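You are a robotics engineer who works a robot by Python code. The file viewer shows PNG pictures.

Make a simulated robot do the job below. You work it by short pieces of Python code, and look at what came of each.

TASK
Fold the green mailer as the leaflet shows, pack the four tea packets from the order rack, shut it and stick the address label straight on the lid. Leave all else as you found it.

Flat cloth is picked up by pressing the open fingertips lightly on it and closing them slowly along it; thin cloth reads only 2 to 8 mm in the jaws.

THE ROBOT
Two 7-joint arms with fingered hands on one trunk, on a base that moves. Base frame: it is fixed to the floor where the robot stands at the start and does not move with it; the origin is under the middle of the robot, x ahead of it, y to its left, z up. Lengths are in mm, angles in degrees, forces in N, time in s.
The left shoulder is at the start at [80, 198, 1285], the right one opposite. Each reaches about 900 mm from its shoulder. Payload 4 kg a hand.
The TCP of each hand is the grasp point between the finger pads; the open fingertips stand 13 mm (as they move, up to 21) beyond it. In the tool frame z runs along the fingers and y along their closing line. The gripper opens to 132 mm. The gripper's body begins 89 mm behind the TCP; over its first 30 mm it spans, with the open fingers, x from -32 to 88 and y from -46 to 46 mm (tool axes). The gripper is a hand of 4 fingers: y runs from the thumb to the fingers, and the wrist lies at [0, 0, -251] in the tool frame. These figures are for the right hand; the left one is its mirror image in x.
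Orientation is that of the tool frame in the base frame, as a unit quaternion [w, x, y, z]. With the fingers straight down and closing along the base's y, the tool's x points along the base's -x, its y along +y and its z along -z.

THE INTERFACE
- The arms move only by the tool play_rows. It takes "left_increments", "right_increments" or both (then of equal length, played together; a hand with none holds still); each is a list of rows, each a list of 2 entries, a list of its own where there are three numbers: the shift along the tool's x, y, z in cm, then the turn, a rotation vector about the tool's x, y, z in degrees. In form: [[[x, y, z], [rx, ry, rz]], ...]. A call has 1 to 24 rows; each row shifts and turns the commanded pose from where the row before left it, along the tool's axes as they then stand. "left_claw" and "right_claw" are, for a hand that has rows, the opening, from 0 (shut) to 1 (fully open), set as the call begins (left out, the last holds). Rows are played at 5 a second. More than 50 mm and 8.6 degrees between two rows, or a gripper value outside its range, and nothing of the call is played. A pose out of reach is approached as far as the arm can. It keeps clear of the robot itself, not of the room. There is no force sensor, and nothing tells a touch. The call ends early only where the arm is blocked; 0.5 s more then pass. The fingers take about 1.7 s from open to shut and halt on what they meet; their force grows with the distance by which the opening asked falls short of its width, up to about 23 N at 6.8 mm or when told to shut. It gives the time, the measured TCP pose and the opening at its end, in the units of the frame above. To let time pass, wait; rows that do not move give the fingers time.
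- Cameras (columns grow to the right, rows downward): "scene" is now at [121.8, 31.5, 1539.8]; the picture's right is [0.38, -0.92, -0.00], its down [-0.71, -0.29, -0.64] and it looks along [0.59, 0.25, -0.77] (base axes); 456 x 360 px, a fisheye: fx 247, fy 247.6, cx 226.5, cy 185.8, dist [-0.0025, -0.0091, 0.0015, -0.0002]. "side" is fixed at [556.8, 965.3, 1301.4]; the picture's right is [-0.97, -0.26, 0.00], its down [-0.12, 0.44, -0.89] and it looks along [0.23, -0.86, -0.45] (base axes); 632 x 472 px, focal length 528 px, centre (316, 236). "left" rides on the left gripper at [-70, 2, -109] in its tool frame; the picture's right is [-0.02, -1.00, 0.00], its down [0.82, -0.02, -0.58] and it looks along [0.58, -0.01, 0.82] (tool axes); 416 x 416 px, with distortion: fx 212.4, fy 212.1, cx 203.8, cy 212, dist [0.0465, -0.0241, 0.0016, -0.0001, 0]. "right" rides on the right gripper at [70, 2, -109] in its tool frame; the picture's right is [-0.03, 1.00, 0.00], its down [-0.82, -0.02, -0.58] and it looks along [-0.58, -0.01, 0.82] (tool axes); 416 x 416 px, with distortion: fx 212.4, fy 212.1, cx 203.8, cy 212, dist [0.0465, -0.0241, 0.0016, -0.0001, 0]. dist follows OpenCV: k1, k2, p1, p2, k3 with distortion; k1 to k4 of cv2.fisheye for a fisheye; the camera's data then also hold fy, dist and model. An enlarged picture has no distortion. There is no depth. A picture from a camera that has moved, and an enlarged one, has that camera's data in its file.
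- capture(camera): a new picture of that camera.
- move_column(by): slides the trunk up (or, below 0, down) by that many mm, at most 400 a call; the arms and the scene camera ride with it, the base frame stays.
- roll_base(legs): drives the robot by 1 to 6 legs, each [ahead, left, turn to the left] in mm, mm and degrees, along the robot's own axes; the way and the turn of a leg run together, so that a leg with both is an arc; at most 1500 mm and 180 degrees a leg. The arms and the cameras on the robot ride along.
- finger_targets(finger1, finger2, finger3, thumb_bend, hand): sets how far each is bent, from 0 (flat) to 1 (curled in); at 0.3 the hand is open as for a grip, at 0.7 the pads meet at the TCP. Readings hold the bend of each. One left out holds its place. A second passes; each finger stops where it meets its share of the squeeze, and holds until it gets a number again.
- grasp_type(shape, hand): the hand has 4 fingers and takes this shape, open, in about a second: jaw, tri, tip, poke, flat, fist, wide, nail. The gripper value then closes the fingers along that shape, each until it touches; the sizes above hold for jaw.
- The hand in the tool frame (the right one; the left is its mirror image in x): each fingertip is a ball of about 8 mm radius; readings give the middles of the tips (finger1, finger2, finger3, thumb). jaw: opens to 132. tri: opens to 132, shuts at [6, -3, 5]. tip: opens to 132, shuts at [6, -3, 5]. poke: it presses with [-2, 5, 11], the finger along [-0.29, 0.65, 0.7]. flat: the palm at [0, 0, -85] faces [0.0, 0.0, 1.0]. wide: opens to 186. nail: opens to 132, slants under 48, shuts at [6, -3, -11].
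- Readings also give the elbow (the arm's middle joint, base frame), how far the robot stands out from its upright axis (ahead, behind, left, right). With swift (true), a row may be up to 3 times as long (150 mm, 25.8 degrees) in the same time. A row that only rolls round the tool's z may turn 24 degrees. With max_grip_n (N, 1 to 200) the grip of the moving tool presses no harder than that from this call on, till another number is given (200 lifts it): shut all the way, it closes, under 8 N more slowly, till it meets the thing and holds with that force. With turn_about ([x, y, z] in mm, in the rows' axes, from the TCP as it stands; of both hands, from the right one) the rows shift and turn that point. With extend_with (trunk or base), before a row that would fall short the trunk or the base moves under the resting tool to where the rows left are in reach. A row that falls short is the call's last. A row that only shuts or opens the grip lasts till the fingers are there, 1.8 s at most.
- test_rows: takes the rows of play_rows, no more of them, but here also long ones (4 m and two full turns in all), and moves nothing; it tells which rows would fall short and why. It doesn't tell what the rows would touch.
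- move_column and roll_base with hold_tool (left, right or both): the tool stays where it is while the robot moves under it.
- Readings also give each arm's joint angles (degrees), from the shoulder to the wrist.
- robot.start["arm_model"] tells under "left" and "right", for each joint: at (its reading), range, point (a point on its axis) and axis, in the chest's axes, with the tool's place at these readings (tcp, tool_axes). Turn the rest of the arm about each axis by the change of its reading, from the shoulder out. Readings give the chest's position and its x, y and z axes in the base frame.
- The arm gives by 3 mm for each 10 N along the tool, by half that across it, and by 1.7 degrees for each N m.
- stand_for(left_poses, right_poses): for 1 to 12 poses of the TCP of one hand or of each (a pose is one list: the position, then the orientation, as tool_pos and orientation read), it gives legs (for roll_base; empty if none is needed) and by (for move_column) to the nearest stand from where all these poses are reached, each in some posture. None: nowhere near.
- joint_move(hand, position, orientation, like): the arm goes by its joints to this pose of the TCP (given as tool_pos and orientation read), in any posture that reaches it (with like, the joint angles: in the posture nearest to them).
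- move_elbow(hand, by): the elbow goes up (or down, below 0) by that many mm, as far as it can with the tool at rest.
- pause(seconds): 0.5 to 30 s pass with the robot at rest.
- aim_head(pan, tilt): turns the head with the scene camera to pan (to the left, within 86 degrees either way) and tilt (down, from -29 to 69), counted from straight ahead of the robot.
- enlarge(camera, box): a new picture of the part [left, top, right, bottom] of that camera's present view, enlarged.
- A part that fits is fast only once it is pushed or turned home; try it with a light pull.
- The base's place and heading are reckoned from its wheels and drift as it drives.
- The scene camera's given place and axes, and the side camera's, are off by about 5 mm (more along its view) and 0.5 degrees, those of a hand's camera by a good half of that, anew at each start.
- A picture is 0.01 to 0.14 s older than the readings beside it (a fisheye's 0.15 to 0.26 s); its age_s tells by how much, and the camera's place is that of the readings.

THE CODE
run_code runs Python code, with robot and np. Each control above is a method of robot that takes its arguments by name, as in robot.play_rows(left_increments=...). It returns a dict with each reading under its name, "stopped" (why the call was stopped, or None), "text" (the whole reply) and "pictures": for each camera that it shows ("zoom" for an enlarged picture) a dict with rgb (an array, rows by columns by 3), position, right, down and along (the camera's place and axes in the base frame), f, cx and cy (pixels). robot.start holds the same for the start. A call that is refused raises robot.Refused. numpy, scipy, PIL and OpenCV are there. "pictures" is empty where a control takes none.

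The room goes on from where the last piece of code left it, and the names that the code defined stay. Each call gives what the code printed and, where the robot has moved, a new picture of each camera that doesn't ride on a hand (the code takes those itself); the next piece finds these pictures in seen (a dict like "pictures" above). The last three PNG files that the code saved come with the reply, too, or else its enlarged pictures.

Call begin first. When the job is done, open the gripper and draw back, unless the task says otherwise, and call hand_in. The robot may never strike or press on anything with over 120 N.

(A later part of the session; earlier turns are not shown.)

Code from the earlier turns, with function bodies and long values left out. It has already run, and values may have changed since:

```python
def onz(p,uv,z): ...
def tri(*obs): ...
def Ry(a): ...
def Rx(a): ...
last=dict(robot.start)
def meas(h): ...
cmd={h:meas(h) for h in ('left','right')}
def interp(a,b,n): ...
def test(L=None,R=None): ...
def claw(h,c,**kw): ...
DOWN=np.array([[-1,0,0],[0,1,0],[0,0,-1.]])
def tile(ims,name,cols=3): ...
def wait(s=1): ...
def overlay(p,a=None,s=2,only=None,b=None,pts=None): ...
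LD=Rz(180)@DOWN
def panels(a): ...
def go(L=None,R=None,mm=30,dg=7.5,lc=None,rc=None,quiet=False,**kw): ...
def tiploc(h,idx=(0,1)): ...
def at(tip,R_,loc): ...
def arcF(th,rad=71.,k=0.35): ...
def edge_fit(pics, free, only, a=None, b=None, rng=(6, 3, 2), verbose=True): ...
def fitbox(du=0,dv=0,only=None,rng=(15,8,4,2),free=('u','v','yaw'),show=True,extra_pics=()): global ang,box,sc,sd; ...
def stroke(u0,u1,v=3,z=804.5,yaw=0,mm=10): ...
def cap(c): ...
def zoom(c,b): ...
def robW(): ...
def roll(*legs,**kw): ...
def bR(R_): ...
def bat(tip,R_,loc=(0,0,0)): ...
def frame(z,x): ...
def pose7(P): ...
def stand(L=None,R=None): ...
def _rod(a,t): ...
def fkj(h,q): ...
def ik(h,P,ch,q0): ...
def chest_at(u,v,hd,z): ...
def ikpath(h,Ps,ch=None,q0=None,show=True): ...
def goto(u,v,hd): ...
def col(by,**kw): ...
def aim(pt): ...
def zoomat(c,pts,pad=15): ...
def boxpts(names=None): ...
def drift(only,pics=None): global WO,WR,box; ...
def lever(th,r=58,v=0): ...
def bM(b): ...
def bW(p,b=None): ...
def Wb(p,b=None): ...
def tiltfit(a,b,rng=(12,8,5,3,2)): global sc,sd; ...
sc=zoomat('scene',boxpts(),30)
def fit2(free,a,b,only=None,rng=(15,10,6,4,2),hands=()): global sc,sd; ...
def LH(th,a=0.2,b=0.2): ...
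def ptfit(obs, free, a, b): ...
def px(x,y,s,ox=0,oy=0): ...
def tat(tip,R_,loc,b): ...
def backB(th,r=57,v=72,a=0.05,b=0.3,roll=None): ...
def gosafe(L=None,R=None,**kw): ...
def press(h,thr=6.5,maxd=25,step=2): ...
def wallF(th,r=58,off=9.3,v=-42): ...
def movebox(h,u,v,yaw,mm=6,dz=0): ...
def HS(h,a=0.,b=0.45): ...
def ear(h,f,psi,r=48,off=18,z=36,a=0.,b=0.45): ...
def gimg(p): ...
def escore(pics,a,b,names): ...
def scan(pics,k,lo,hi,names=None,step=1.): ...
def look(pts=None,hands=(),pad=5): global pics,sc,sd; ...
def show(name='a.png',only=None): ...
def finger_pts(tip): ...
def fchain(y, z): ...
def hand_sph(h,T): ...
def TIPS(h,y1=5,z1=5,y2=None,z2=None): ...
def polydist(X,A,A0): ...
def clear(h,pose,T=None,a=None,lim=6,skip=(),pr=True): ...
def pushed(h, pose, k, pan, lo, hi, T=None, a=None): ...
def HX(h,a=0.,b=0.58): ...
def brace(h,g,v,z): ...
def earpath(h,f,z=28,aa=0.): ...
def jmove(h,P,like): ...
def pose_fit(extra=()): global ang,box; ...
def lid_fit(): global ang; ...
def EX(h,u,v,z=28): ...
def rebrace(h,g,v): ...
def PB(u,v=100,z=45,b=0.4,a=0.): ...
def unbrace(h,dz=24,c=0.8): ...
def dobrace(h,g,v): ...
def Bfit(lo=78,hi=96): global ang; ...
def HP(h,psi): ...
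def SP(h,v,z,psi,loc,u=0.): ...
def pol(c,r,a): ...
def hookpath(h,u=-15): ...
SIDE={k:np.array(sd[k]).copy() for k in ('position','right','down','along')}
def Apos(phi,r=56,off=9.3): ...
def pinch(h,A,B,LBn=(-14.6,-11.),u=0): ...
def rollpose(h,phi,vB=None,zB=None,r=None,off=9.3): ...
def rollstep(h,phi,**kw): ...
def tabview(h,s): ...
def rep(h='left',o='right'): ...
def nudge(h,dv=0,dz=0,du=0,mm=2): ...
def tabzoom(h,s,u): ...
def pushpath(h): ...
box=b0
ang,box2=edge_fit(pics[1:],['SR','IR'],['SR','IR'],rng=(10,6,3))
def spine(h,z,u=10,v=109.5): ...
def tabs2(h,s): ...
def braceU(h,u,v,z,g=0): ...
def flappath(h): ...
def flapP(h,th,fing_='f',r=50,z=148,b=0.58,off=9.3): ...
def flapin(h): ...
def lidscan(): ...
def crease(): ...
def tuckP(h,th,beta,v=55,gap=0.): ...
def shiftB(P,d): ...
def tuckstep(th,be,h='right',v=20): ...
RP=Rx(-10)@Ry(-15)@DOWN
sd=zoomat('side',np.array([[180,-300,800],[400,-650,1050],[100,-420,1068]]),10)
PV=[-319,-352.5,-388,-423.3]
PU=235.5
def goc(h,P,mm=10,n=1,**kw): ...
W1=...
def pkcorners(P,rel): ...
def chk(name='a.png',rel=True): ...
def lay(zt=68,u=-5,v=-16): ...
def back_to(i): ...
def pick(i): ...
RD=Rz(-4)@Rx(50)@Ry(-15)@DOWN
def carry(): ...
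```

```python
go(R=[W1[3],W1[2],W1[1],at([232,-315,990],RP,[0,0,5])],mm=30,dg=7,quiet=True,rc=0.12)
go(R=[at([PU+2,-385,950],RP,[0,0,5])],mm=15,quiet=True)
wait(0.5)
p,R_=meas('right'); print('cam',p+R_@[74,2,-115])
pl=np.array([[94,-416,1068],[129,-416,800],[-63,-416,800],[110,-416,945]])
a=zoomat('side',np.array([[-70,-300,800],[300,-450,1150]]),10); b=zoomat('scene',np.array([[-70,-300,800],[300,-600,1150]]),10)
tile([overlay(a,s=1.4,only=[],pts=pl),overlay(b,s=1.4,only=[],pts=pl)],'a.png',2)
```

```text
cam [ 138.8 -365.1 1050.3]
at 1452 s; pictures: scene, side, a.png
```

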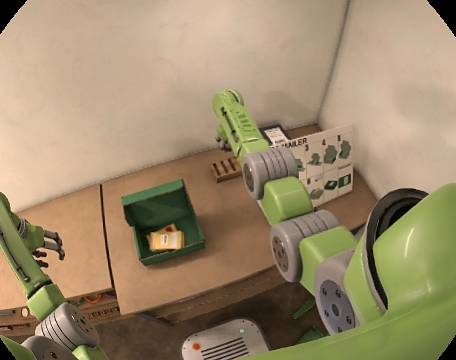

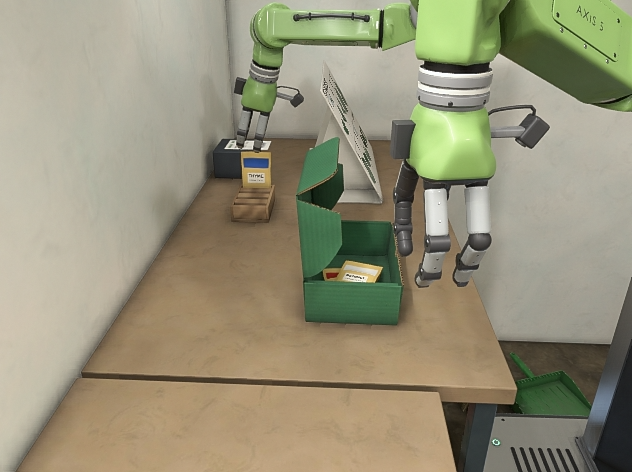

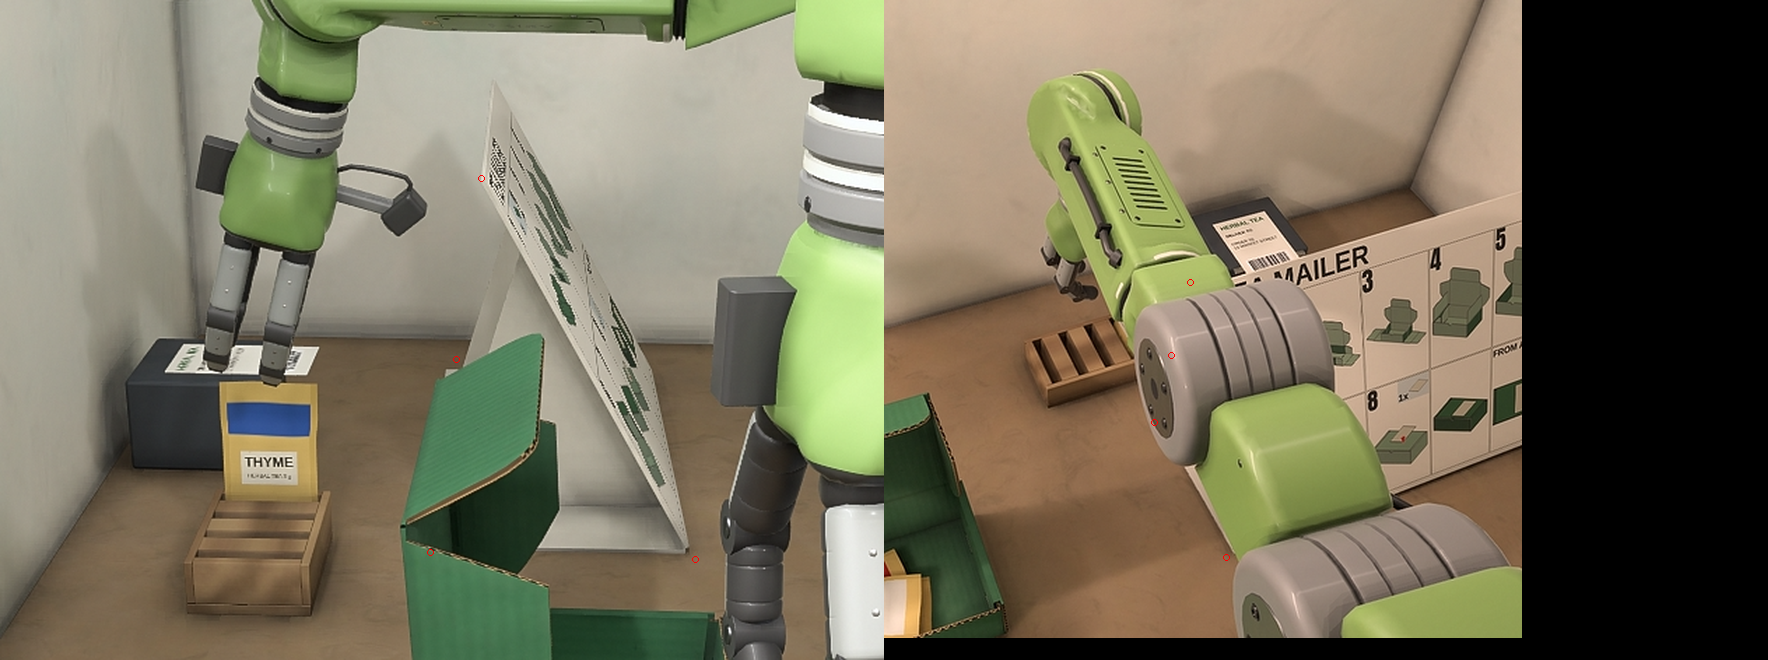

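```python
i=3
go(R=[at([PU,PV[i]+1,950],RP,[0,0,5])],mm=10,quiet=True)
goc('right',at([PU,PV[i]+1,936],RP,[0,0,5]),mm=8); wait(0.6)
z1=zoom('right',[90,60,310,280]); pts=np.array([[200.5,PV[i],918.7],[270.5,PV[i],918.7]])
pD1=cap('right')
tile([overlay(z1,s=1.5,only=[],pts=pts),zoomat('side',np.array([[100,-300,800],[300,-450,1080]]),10),pD1],'a.png',3)
```

```text
right at [ 234.5 -423.1  939. ] resid [ 0.3 -1.6 -1.8]
at 1455 s; pictures: scene, side, a.png
```

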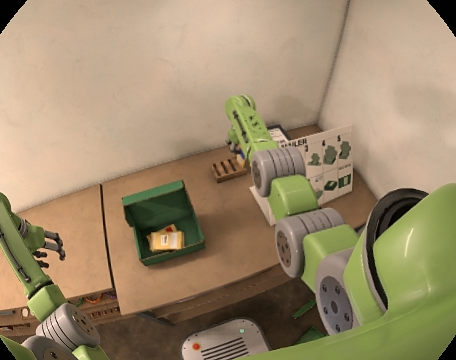

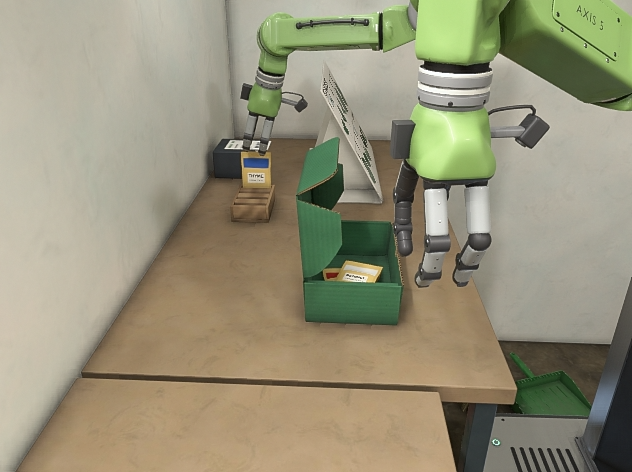

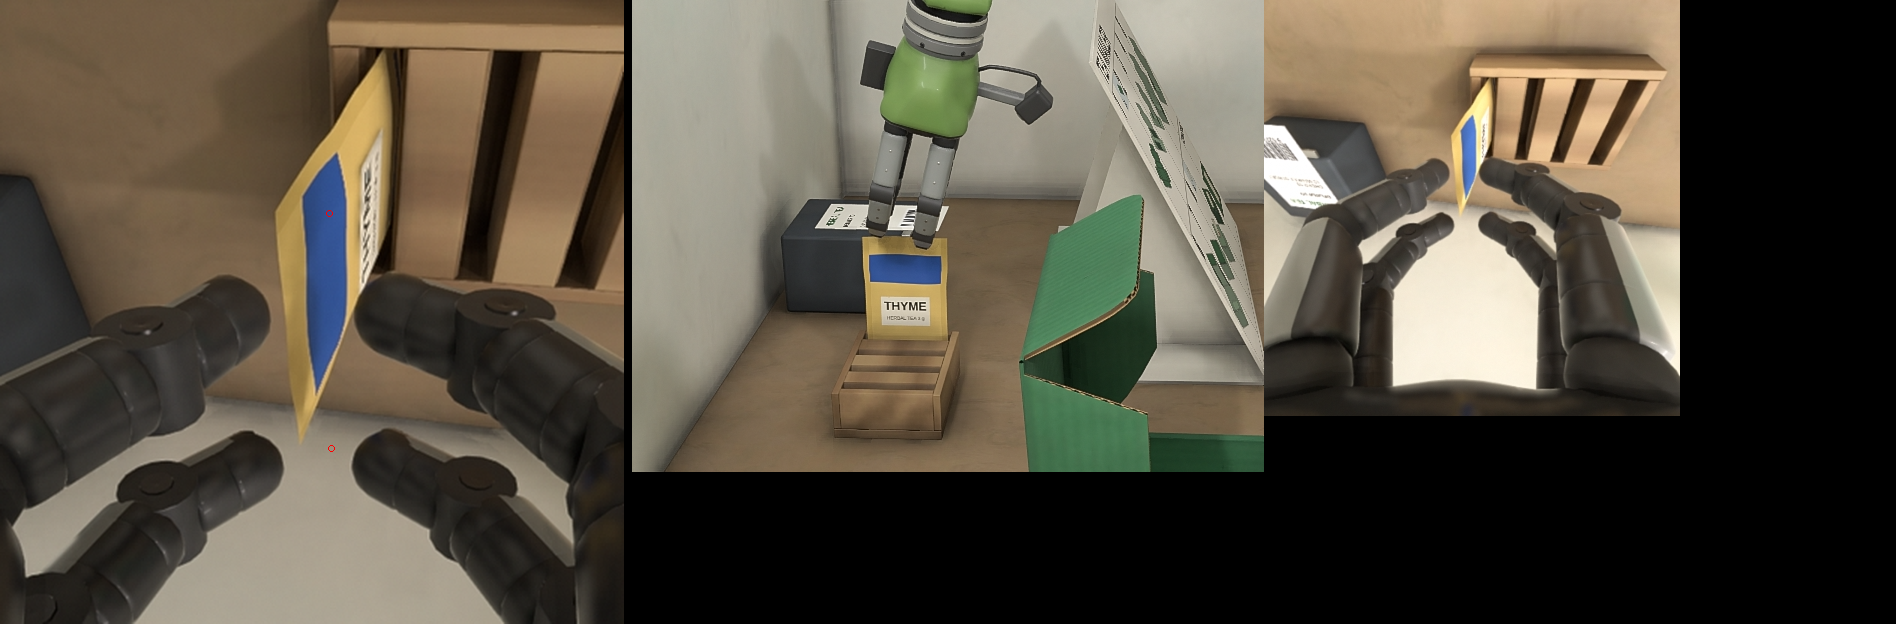

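```python
c1=onz(z1,(np.array([276,213])+0.5)/1.5-0.5,918.5); c2=onz(z1,(np.array([300,442])+0.5)/1.5-0.5,918.5); print(c1,c2)
vv=(c1[1]+c2[1])/2
goc('right',at([PU,vv+1,936],RP,[0,0,5]),mm=5)
goc('right',at([PU,vv+1.5,906],RP,[0,0,5]),mm=6)
z0=zoom('right',[90,60,310,280])
claw('right',0.0,max_grip_n=10); wait(1.2)
go(R=[(cmd['right'][0]+[0,6,3],None)],mm=3,quiet=True)
go(R=[(cmd['right'][0]+[0,2,47],None)],mm=5,quiet=True); wait(0.5)
pD2=cap('right')
tile([z0,pD2,zoomat('side',np.array([[100,-300,800],[300,-450,1080]]),10)],'a.png',3)
print(last['right_fingertips'])
```

```text
[ 201.4 -433.4  918.5] [ 269.4 -432.   918.5]
right at [ 234.1 -430.4  939.3] resid [-0.1  0.5 -1.5]
right at [ 236.4 -430.6  910.6] resid [ 2.2 -0.2 -0.2]
[[18.2, 6.0, 4.8], [-18.2, 4.6, 4.3], [-18.1, -7.5, 4.6], [19.0, -6.8, 4.1]]
at 1467 s; pictures: scene, side, a.png
```

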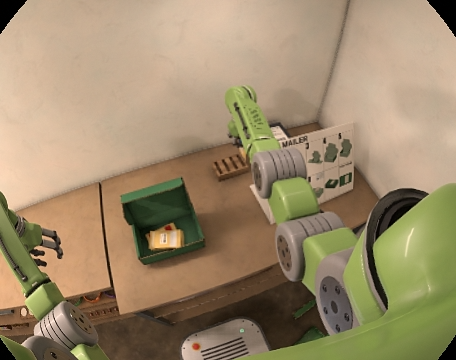

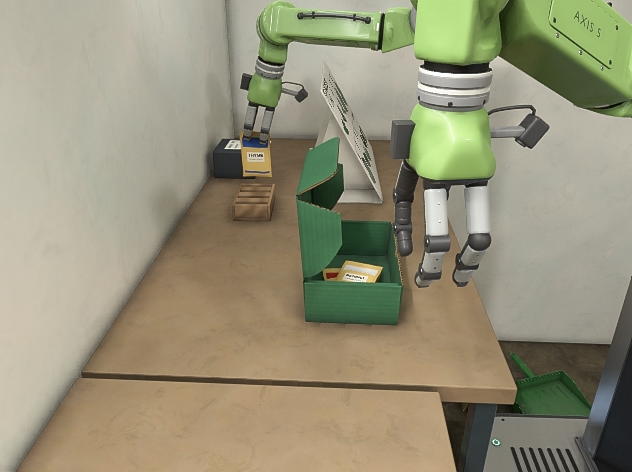

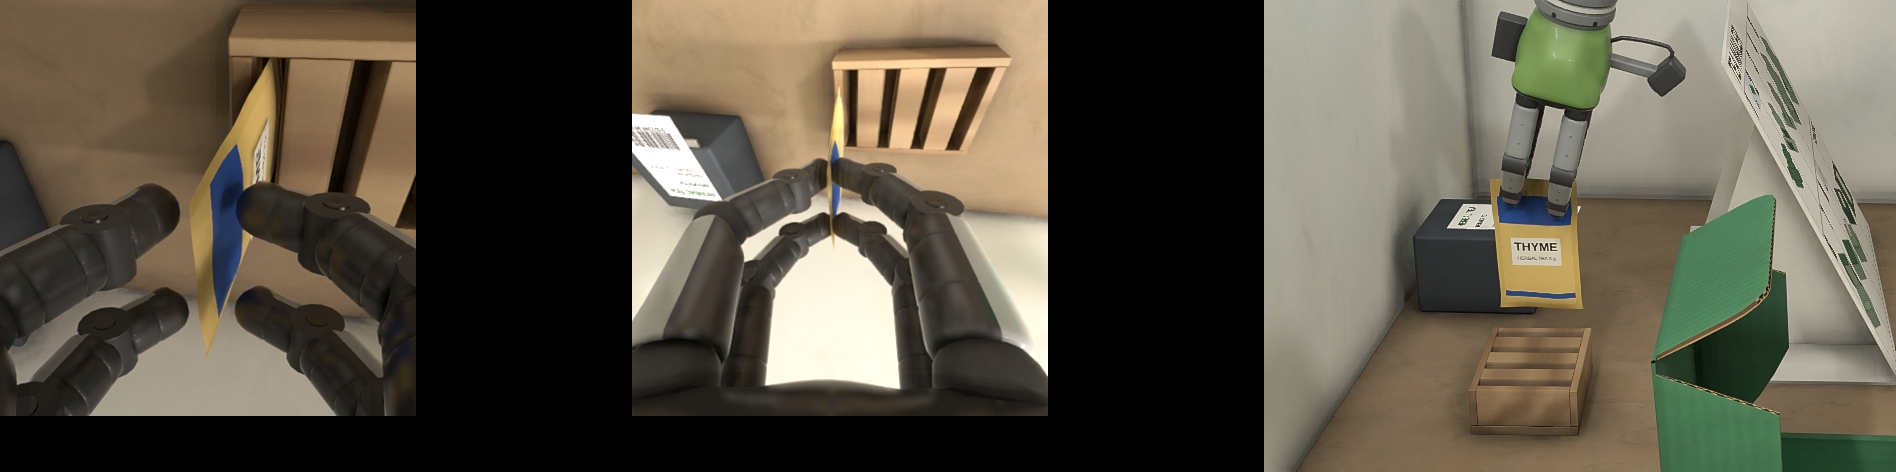

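```python
clear('right',bat([3,-28,86],RD,[0,0,5]),TIPS('right',15),lim=15)
go(R=[at([238,-370,985],RP,[0,0,5])],mm=15,quiet=True)
W=W1[:4]+[bat([-30,-25,165],RD,[0,0,5]),bat([-6,-24,112],RD,[0,0,5])]
go(R=W[:4],mm=22,dg=6,quiet=True); go(R=W[4:],mm=14,dg=5,quiet=True)
lay(zt=85,u=3,v=-28); chk(rel=False)
```

```text
dR 11.8 block [  25. -105.  162.] [ 0.7  0.7 -0.1]; SR 10.8 f3prox [   3. -115.   71.] [-0.  -0.8 -0.6]; IR 5.7 f3prox [   4. -109.   71.] [ 0.  -0.8 -0.5]
right at [ 12.1 -85.5 890.3] resid [-1.   1.1 -0.3]
  dR 11.4 block [  25. -105.  161.] [ 0.8  0.6 -0.1]; SR 11.1 f3prox [   2. -115.   71.] [ 0.  -0.9 -0.5]; IR 6.1 f3prox [   3. -109.   71.] [ 0.  -0.9 -0.5]
at 1484 s; pictures: scene, side, a.png
```

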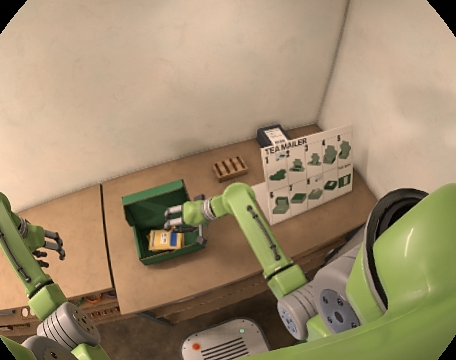

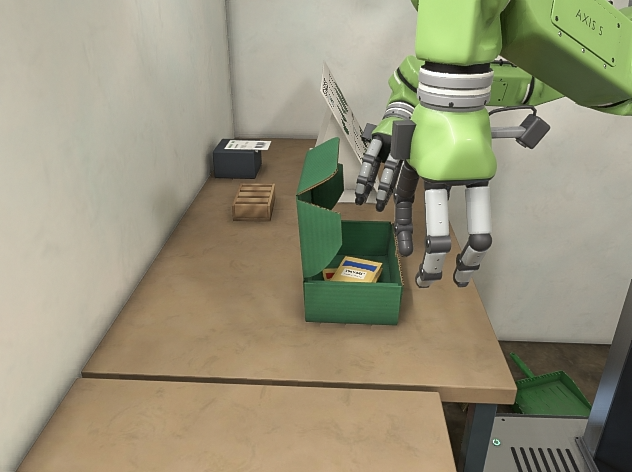

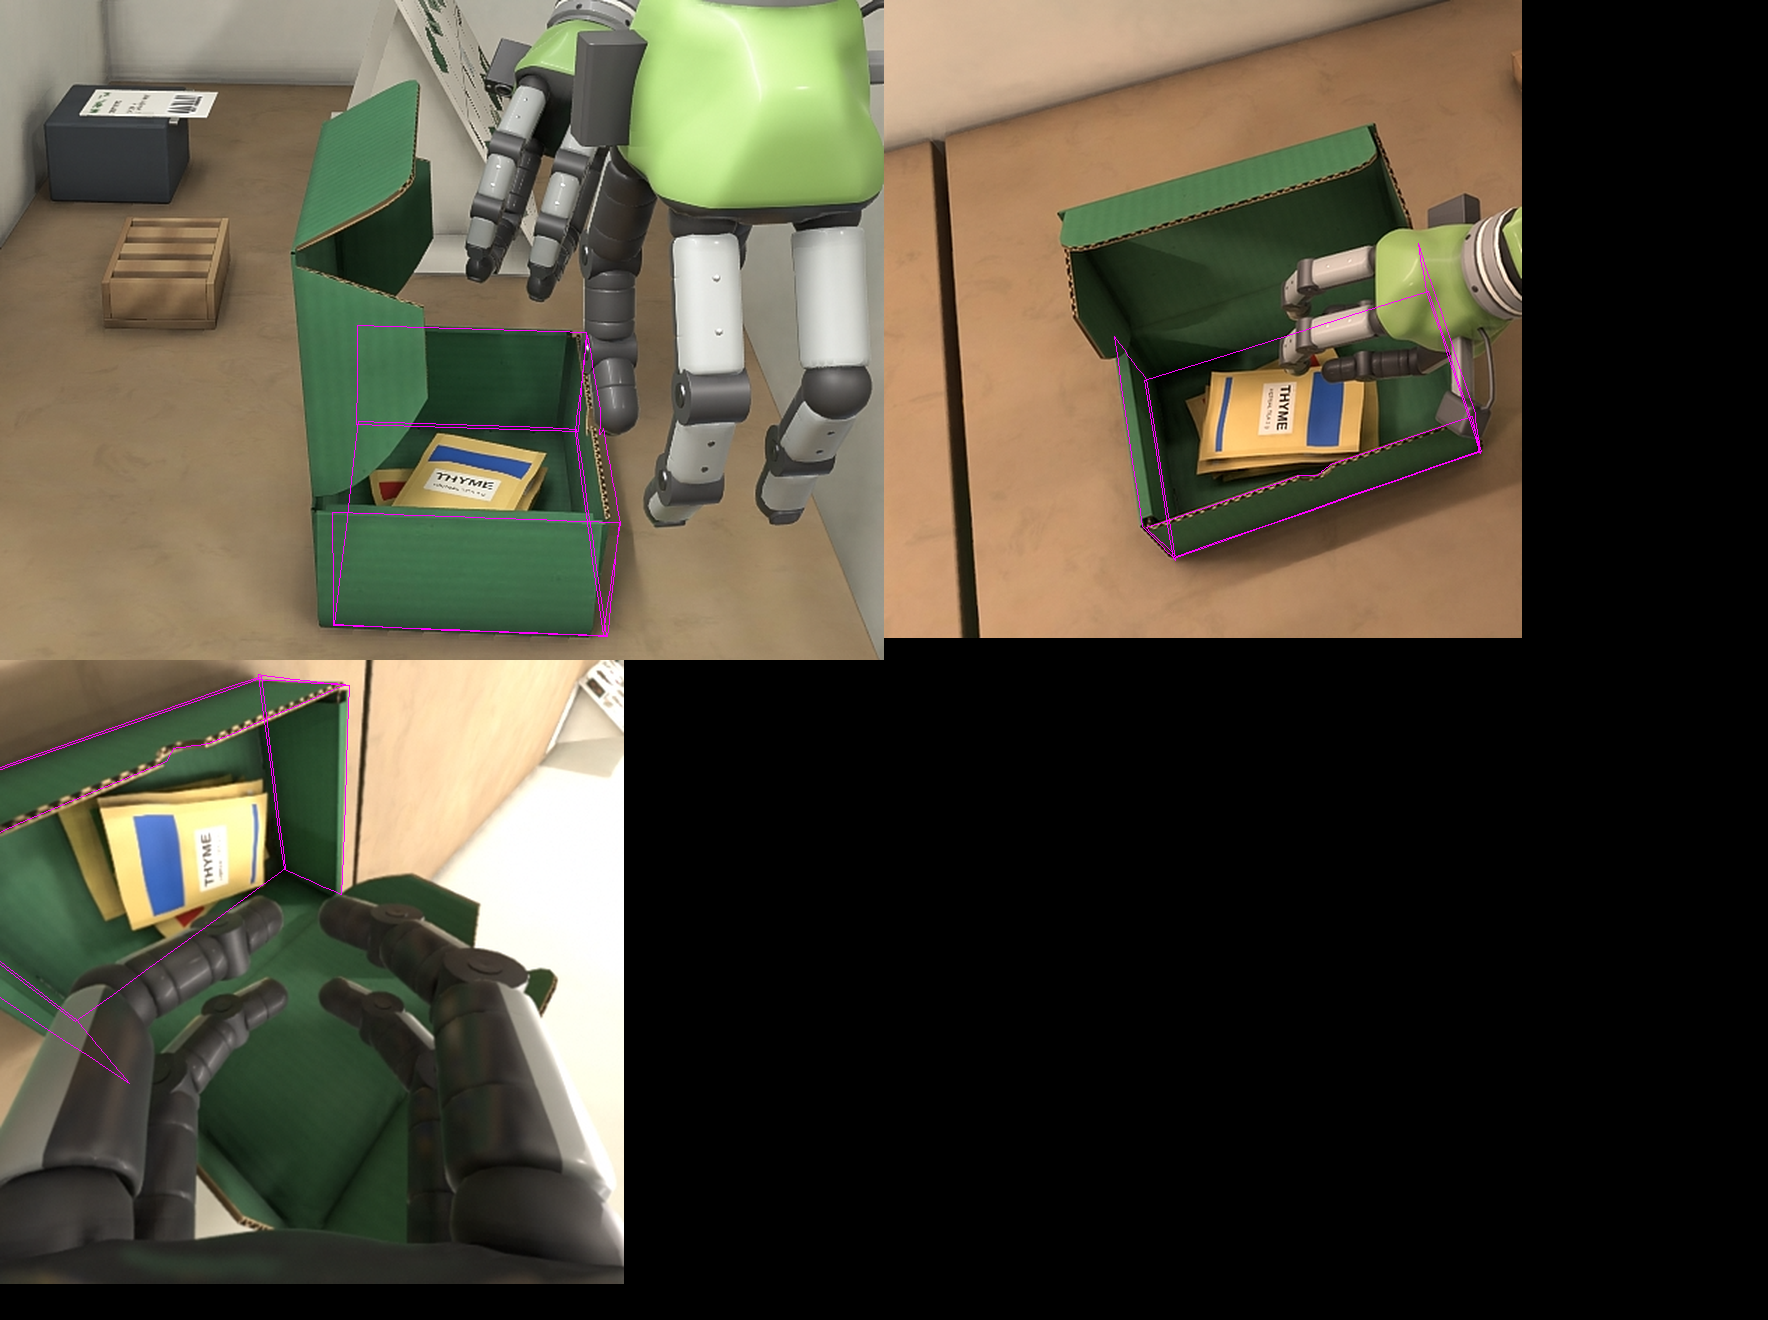

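```python
S_=lambda uv:(np.array(uv)-[884,0]+0.5)/1.4-0.5
H_=lambda uv:(np.array(uv)-[0,660]+0.5)/1.5-0.5
D_=lambda uv:(np.array(uv)+0.5)/1.4-0.5
for a,b in (((1200,459),(267,794)),((1361,455),(100,803)),((1213,373),(263,882)),((1198,473),(263,780))):
    X,e=tri((sc,S_(a)),(pics[2],H_(b))); print(Wb(X),e)
a_,b_=edge_fit([sc,pics[2]],['u','v','yaw','lid','B','tuck'],['F','SL','SR','dL','dR','tuck','lid'],rng=(5,3,2))
P=panels(ang)
for k in ('lid','tuck','dL','F','B'): print(k,np.round(P[k],1).tolist())
```

```text
[-18.7  79.   27. ] [0.1, 0.1]
[-55.4 -30.   27.4] [0.7, 0.7]
[44.7 58.8 27.5] [0.4, 0.4]
[-25.1  83.4  20.1] [0.3, 0.3]
{'u': 12.0, 'v': -54.7, 'yaw': -0.4, 'lid': -2.5, 'B': 87.0, 'tuck': 65.6} n [217, 83] med 0.37
lid [[76.2, -103.3, 69.2], [90.5, -103.3, 209.6], [90.5, 103.3, 209.6], [76.2, 103.3, 69.2]]
tuck [[91.1, -98.8, 208.3], [50.9, -98.8, 231.4], [39.5, -92.7, 237.9], [34.3, -78.6, 240.9], [34.3, 78.6, 240.9], [39.5, 92.7, 237.9], [50.9, 98.8, 231.4], [91.1, 98.8, 208.3]]
dL [[77.8, 102.0, 72.1], [64.4, 102.5, 75.5], [49.5, 103.0, 88.1], [32.7, 103.7, 112.1], [22.1, 104.2, 137.5], [27.2, 104.2, 187.7], [91.0, 102.0, 202.5]]
F [[-71.3, -111.9, -1.3], [-74.4, -111.9, 69.7], [-74.4, -11.1, 69.7], [-73.9, 0.0, 59.2], [-74.4, 11.1, 69.7], [-74.4, 111.9, 69.7], [-71.3, 111.9, -1.3]]
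B [[71.3, -111.9, -1.2], [76.2, -111.9, 69.2], [76.2, 111.9, 69.2], [71.3, 111.9, -1.2]]
at 1484 s; pictures: none, as the robot has not moved
```

```python
box.update(u=12.0,v=-54.7,yaw=-0.4); ang.update(B=86.5,lid=-2.2,tuck=65.6)
def A_(al,th,B=None):
    a=dict(ang); 
    if B is not None: a['B']=B
    a['lid']=180-a['B']-al; a['tuck']=th; return a
def tuckball(al,th,s,off=9.5):
    P=panels(A_(al,th))['tuck']; r=(P[0]+P[-1])/2; t=(P[3]+P[4])/2; d=(t-r)/np.linalg.norm(t-r); n=np.array([d[2],0,-d[0]])
    return r+s*d+off*n,t
def TP(al,th,s,tilt,v=-8,off=9.5):
    c,t=tuckball(al,th,s,off); return bat(c+[0,v,0],Ry(-tilt)@DOWN,[-18,0,5])
def sroll(al,th,tilt,s0=47): return s0-8*np.radians((95.7-65.6)-(al-th)-tilt)
path=[(95.7,65.6,0),(85,68,0),(75,68,0),(65,68,0),(55,68,3),(45,68,8),(42,70,10),(40,80,12),(37,90,14),(33,100,15),(30,104,15),(26,104,15),(22,104,15)]
T35=TIPS('right',35)
for al,th,tl in path:
    s=sroll(al,th,tl); c,t=tuckball(al,th,s); print(al,th,tl,'s',round(s),'ball',c[[0,2]],'tip',t[[0,2]],end=' '); clear('right',TP(al,th,s,tl),T35,a=A_(al,th),lim=8)
ikpath('right',[TP(al,th,sroll(al,th,tl),tl) for al,th,tl in path[::3]])
LB=bat([87,8,42],Rx(-20)@LD,[18,0,5])
print(LD, LB)
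for al in (50,45,40): clear('left',LB,TIPS('left',38),a=A_(al,66),lim=25)
ikpath('left',[shiftB(LB,[15,60,130]),shiftB(LB,[10,0,60]),LB])
```

```text
95.7 65.6 0 s 47 ball [ 54.3 240.2] tip [ 33.6 241.3]   tuck -1.1 f3distTIP [ 50. -43. 233.] [-0.5 -0.  -0.9]
85 68 0 s 45 ball [ 23.8 230.7] tip [  1.5 227.6]   tuck -1.1 f2distTIP [ 21.  27. 223.] [-0.3  0.  -1. ]
75 68 0 s 44 ball [ -2.1 218.9] tip [-24.8 212.1]   tuck -1.1 f2distTIP [ -3.  27. 211.] [-0.1 -0.  -1. ]
65 68 0 s 42 ball [-25.5 203. ] tip [-48.1 192.3]   tuck -1.1 f2distTIP [-25.  27. 195.] [ 0.1 -0.  -1. ]
55 68 3 s 41 ball [-46.2 183.4] tip [-67.6 168.7]   tuck -1.1 f2distTIP [-44.  27. 175.] [ 0.2  0.  -1. ]
45 68 8 s 41 ball [-63.6 160.5] tip [-82.7 142.1]   tuck -1.1 f2distTIP [-60.  27. 153.] [ 0.4 -0.  -0.9]
42 70 10 s 40 ball [-67.4 151.9] tip [-85.2 131.6]   tuck -1.1 f2distTIP [-64.  27. 145.] [ 0.5  0.  -0.9]
40 80 12 s 39 ball [-66.3 141.1] tip [-80.6 116.7]   tuck -1.1 f3distTIP [-61. -43. 135.] [ 0.6  0.  -0.8]
37 90 14 s 37 ball [-64.8 129.1] tip [-74.2 100.9]   tuck -1.1 f3distTIP [-58. -43. 124.] [ 0.8  0.  -0.6]
33 100 15 s 36 ball [-62.9 116.5] tip [-65.9  85.2]   tuck -1.1 f3distTIP [-55. -43. 113.] [ 0.9  0.  -0.4]
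30 104 15 s 35 ball [-62.7 108.7] tip [-62.1  76.3]   tuck -1.1 f3distTIP [-55. -43. 106.] [ 1.   0.  -0.3]
26 104 15 s 34 ball [-65.   99.4] tip [-62.3  66.6]   tuck -1.1 f3distTIP [-57. -43.  98.] [ 1.   0.  -0.2]
22 104 15 s 33 ball [-66.7  90. ] tip [-61.8  56.9]   tuck -1.1 f2distTIP [-59.  27.  89.] [ 1.  -0.  -0.1]
[ -25.   21.   74.    7.   46. -128.  -18.] e 0.1 J3 [-376. -266. 1218.] J4 [-228. -195. 1269.] J6 [  48.  -63. 1299.]
[ -30.   -6.   93.   14.   45. -127.  -15.] e 0.0 J3 [-444. -300. 1208.] J4 [-297. -215. 1236.] J6 [ -32.  -62. 1262.]
[ -36.  -30.   92.   39.   31. -113.  -17.] e 0.1 J3 [-497. -341. 1230.] J4 [-365. -244. 1182.] J6 [-118.  -62. 1204.]
[ -38.  -32.   85.   44.   23. -103.  -20.] e 0.0 J3 [-500. -347. 1233.] J4 [-377. -251. 1162.] J6 [-135.  -62. 1162.]
[-38. -32.  82.  43.  21. -98. -21.] e 0.0 J3 [-499. -346. 1232.] J4 [-379. -252. 1153.] J6 [-139.  -62. 1135.]
[[ 1. -0.  0.]
 [-0. -1.  0.]
 [ 0.  0. -1.]] (array([ 81.1, -45.5, 849.2]), array([[ 1. , -0. , -0. ],
       [-0. , -0.9, -0.3],
       [ 0. ,  0.3, -0.9]]))
  base 21.0 f4distTIP [51. 44. -1.] [ 0. -0. -1.]; B -1.2 f3prox [77. 81. 69.] [-1.  0.  0.]; lid -11.5 f4prox [ 50.  75. 101.] [-0.8 -0.  -0.6]; tuck 6.2 cam [-14.  47. 177.] [-0.4 -0.   0.9]; eBL 19.5 f4prox [ 51. 112.  67.] [ 0.   1.  -0.1]; dL 11.6 f4prox [ 52. 104.  69.] [0. 1. 0.]; SL 22.7 f4prox [ 51. 115.  68.] [ 0.  1. -0.]; IL 16.6 f4prox [ 51. 109.  68.] [ 0.  1. -0.]; table 23.5 f3distTIP 
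  base 21.0 f4distTIP [51. 44. -1.] [ 0. -0. -1.]; B -1.2 f3prox [77. 81. 69.] [-1.  0.  0.]; lid -14.1 cam [ -7.  47. 153.] [-0.7  0.  -0.7]; tuck 5.1 cam [-23.  47. 169.] [-0.8  0.   0.6]; eBL 19.5 f4prox [ 51. 112.  67.] [ 0.   1.  -0.1]; dL 11.5 f4prox [ 52. 104.  69.] [0. 1. 0.]; SL 22.7 f4prox [ 51. 115.  68.] [ 0.  1. -0.]; IL 16.6 f4prox [ 51. 109.  68.] [ 0.  1. -0.]; table 23.5 f3distTIP 
  base 21.0 f4distTIP [51. 44. -1.] [ 0. -0. -1.]; B -1.2 f3prox [77. 81. 69.] [-1.  0.  0.]; lid -10.4 f4prox [52. 77. 90.] [ 0.6 -0.   0.8]; tuck 9.3 cam [-31.  47. 160.] [-1.  -0.   0.2]; eBL 19.5 f4prox [ 51. 112.  67.] [ 0.   1.  -0.1]; dL 11.5 f4prox [ 52. 104.  69.] [0. 1. 0.]; SL 22.7 f4prox [ 51. 115.  68.] [ 0.  1. -0.]; IL 16.6 f4prox [ 51. 109.  68.] [ 0.  1. -0.]; table 23.5 f3distTIP 
[  -1.   17.   54.   28.   63. -124.  -43.] e 0.5 J3 [-381.  103. 1215.] J4 [-210.  102. 1197.] J6 [  96.  100. 1216.]
[  -7.   19.   43.   31.   55. -110.  -48.] e 0.3 J3 [-377.   97. 1216.] J4 [-213.   77. 1169.] J6 [  91.   41. 1146.]
[  -7.   20.   34.   31.   51. -100.  -55.] e 0.1 J3 [-373.   96. 1218.] J4 [-217.   77. 1148.] J6 [  81.   41. 1086.]
at 1484 s; pictures: none, as the robot has not moved
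```

```python
VR=-14
P0_=TP(95.7,65.6,47,0,VR)
Wp=[bat([-55,-25,200],Rx(30)@Ry(-12)@DOWN,[0,0,5]),bat([-40,VR,265],Ry(-6)@DOWN,[0,0,5]),shiftB(P0_,[0,0,25])]
r=test(R=Wp+[P0_]+[TP(al,th,sroll(al,th,tl),tl,VR) for al,th,tl in path[1::2]])
cur=cmd['right']
for P in Wp:
    for Q in interp(cur,P,4): clear('right',Q,T35,lim=15)
    cur=P
```

```text
every row is in reach
right fingertips at the last pose, as now bent (base frame): [[597.0, 170.0, 894.0], [631.0, 177.0, 905.0], [637.0, 150.0, 904.0], [602.0, 142.0, 895.0]]
  
  
  
  
  
  
  
  
  
  
  tuck 13.9 f2distTIP [ 34.  21. 242.] [-0. -0. -1.]
at 1484 s; pictures: scene, side
```

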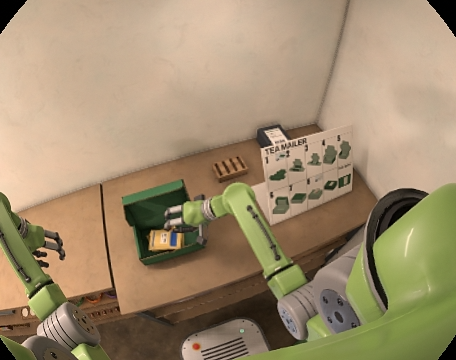

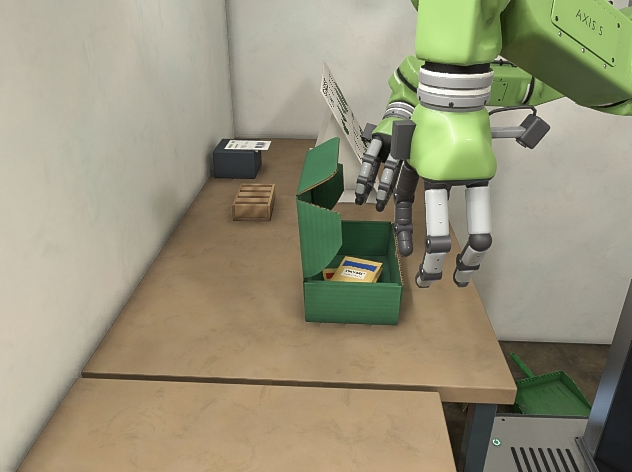

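```python
LW=(np.array([200,150,1020.]),Rx(-20)@Ry(-15)@LD)
r=test(L=[(np.array([60,230,1050.]),Rx(-10)@Ry(-8)@LD),LW])
if 'every row' in r['text']:
    go(L=[(np.array([60,230,1050.]),Rx(-10)@Ry(-8)@LD),LW],mm=25,lc=0.42)
go(R=Wp[:2],mm=20,dg=6,rc=0.41,max_grip_n=200,quiet=True); goc('right',Wp[2],mm=10); wait(1)
print(last['right_fingertips'],last['left_fingertips'])
REG=np.array([[u,v,z] for u in (-110,130) for v in (-120,120) for z in (0,260)])
def see(name='a.png',hands=('right',),only=None,a=None):
    look(REG,hands=hands); tile([overlay(p,a=a,s=1.4 if i<2 else 1.5,only=only or ['lid','tuck','F','dL','dR']) for i,p in enumerate(pics)],name,2)
see()
```

```text
every row is in reach
left fingertips at the last pose, as now bent (base frame): [[820.0, 396.0, 1022.0], [853.0, 407.0, 1030.0], [841.0, 461.0, 1011.0], [808.0, 451.0, 1001.0]]
left p [ 198.5  147.2 1020.8] err [-1.5 -2.8  0.8] rot [ 0.2 -0.1 -0.2] open 55.1 t 1487.6
right at [  49.7  -68.2 1073.4] resid [1.5 0.7 0.7]
[[18.3, 34.9, 5.8], [-17.9, 35.5, 5.7], [-18.0, -34.8, 5.9], [17.2, -35.1, 5.9]] [[-18.0, 36.3, 5.5], [18.4, 34.2, 5.0], [17.3, -35.0, 5.1], [-17.7, -36.4, 5.3]]
at 1494 s; pictures: scene, side, a.png
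```

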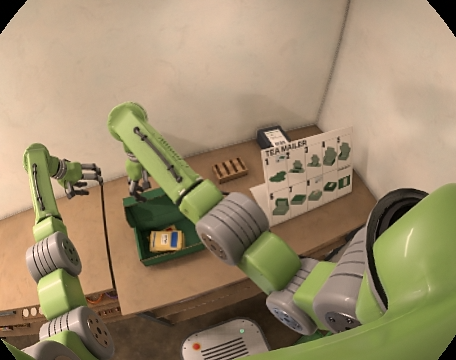

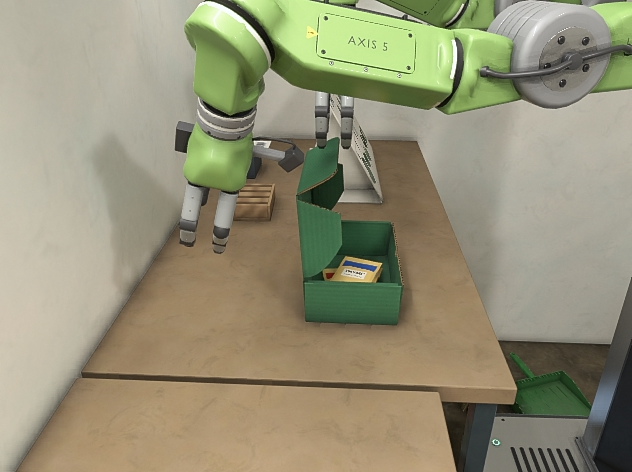

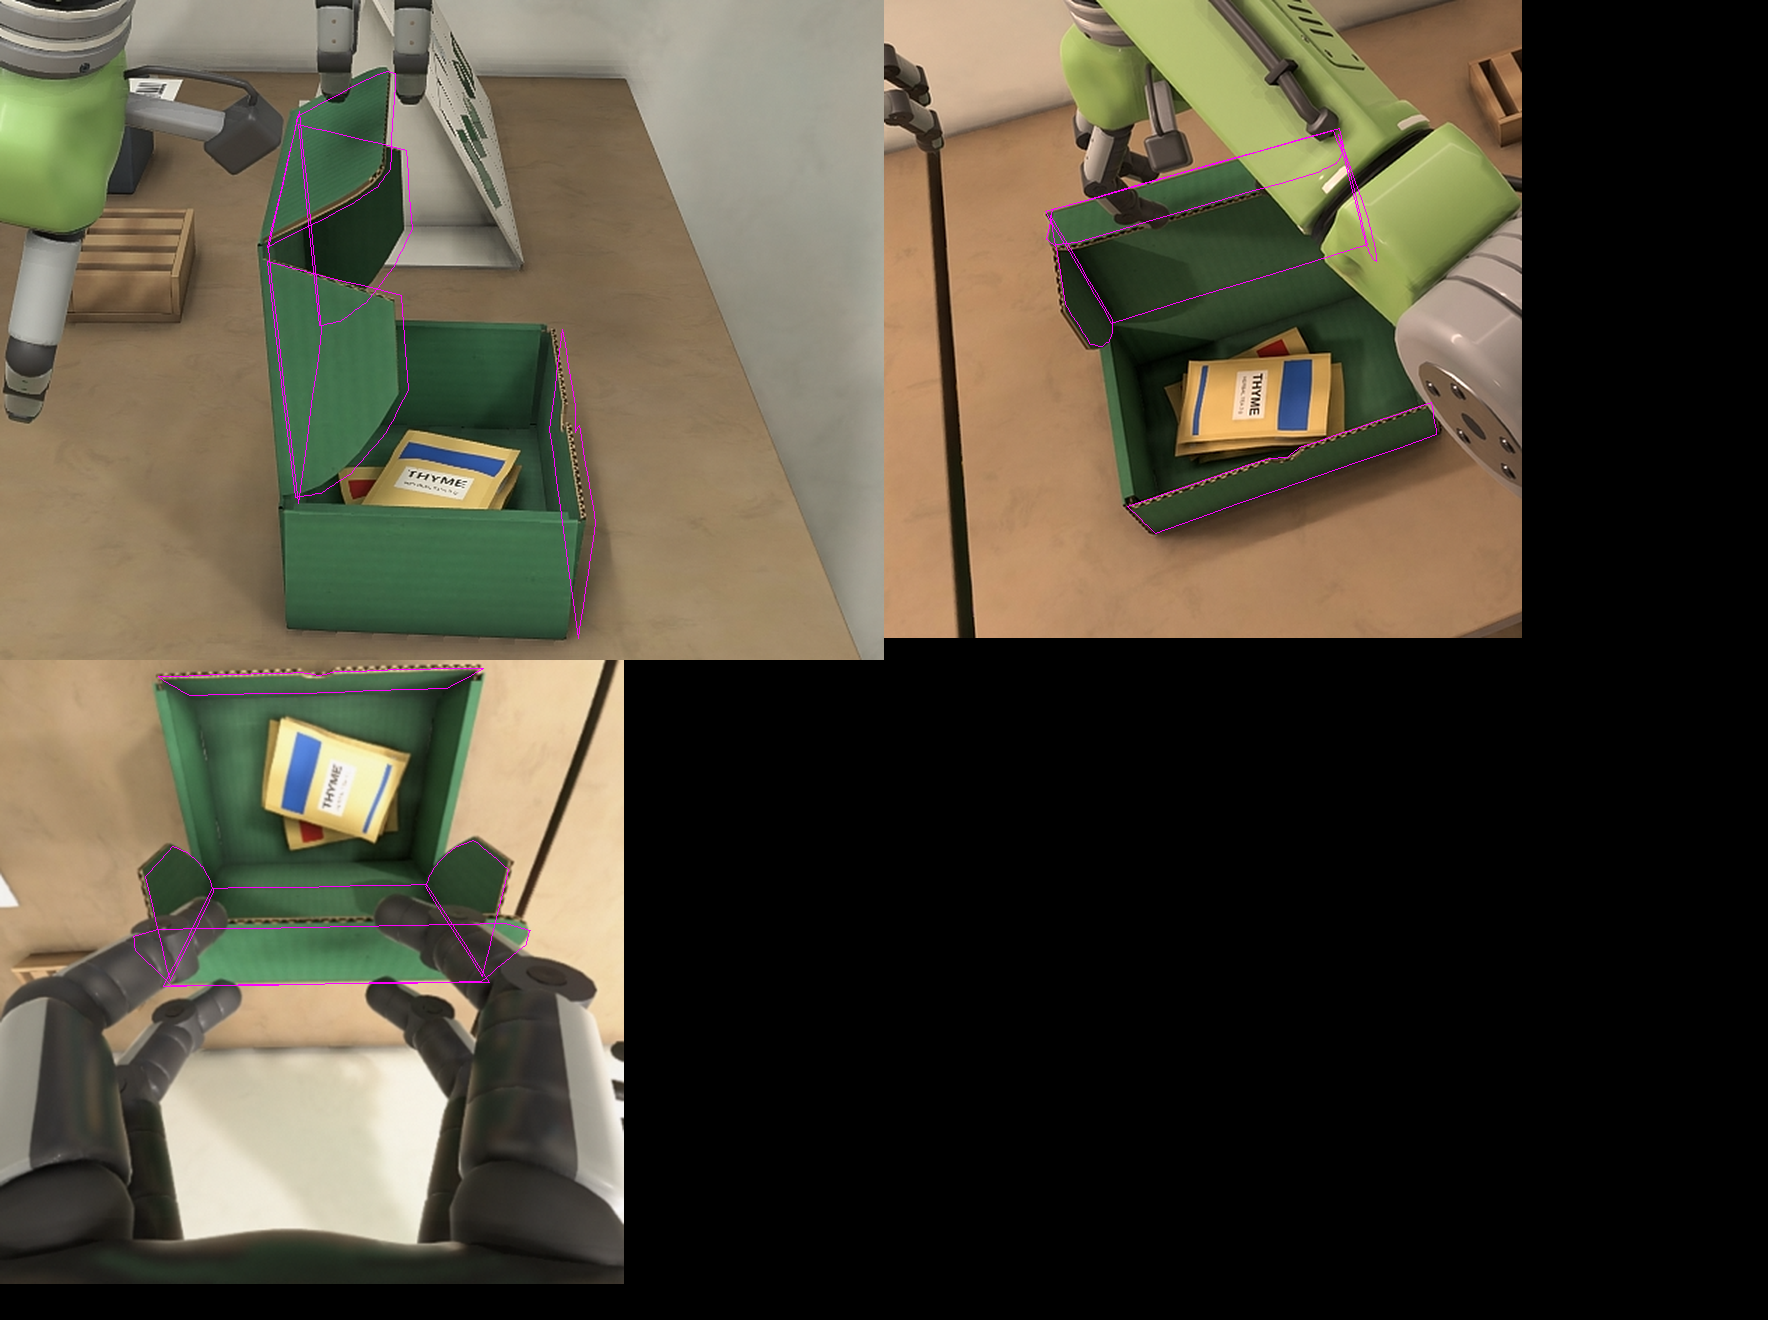

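```python
N7=['F','SL','SR','dL','dR','tuck','lid']
a2,b2=edge_fit([sd],['u','v','yaw','lid','tuck'],N7,rng=(12,8,4,2))
d=np.array([b2['u']-box['u'],b2['v']-box['v'],0]); print(d,SIDE.keys())
SIDE['position']=np.array(SIDE['position'])-d
look(REG,hands=('right',)); edge_fit([sd],['u','v','yaw','lid','tuck'],N7,rng=(4,2)); edge_fit(pics[2:],['u','v','yaw','lid','tuck'],N7,rng=(4,2));
off=cmd['right'][0]-meas('right')[0]; print('off',off)
def TPo(al,th,tl,s=None):
    P=TP(al,th,sroll(al,th,tl) if s is None else s,tl,VR); return (P[0]+off,P[1])
go(R=[shiftB(TPo(95.7,65.6,0),[0,0,3])],mm=6,quiet=True)
go(R=[TPo(95.7,66,0),TPo(92,68,0),TPo(88,68.5,0),TPo(84,69,0),TPo(80,69,0),TPo(75,69,0)],mm=4); wait(0.5)
ang.update(A_(75,68)); look(REG,hands=('right',))
a_,b_=edge_fit(pics,['u','v','yaw','lid','tuck'],N7,rng=(10,6,4,2)); ang.update(a_); box.update(b_); print('alpha',180-ang['B']-ang['lid'])
see()
```

```text
{'u': 19.8, 'v': -53.6, 'yaw': -0.2, 'lid': -1.1, 'tuck': 59.2} n [209] med 0.25
[7.8 1.1 0. ] dict_keys(['position', 'right', 'down', 'along'])
{'u': 12.0, 'v': -54.7, 'yaw': -0.3, 'lid': -1.1, 'tuck': 59.4} n [208] med 0.25
{'u': 13.2, 'v': -56.6, 'yaw': -0.2, 'lid': -0.5, 'tuck': 63.8} n [147] med 0.29
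off [-2.1 -1.6 -3.6]
right p [  -7.   -70.5 1025.4] err [ 3.3 -0.3  3.4] rot [-0.1 -0.2 -0.1] open 53.3 t 1499.0
{'u': 13.2, 'v': -54.3, 'yaw': -0.5, 'lid': 12.9, 'tuck': 87.8} n [186, 129, 167] med 0.68
alpha 80.56636521854564
at 1500 s; pictures: scene, side, a.png
```

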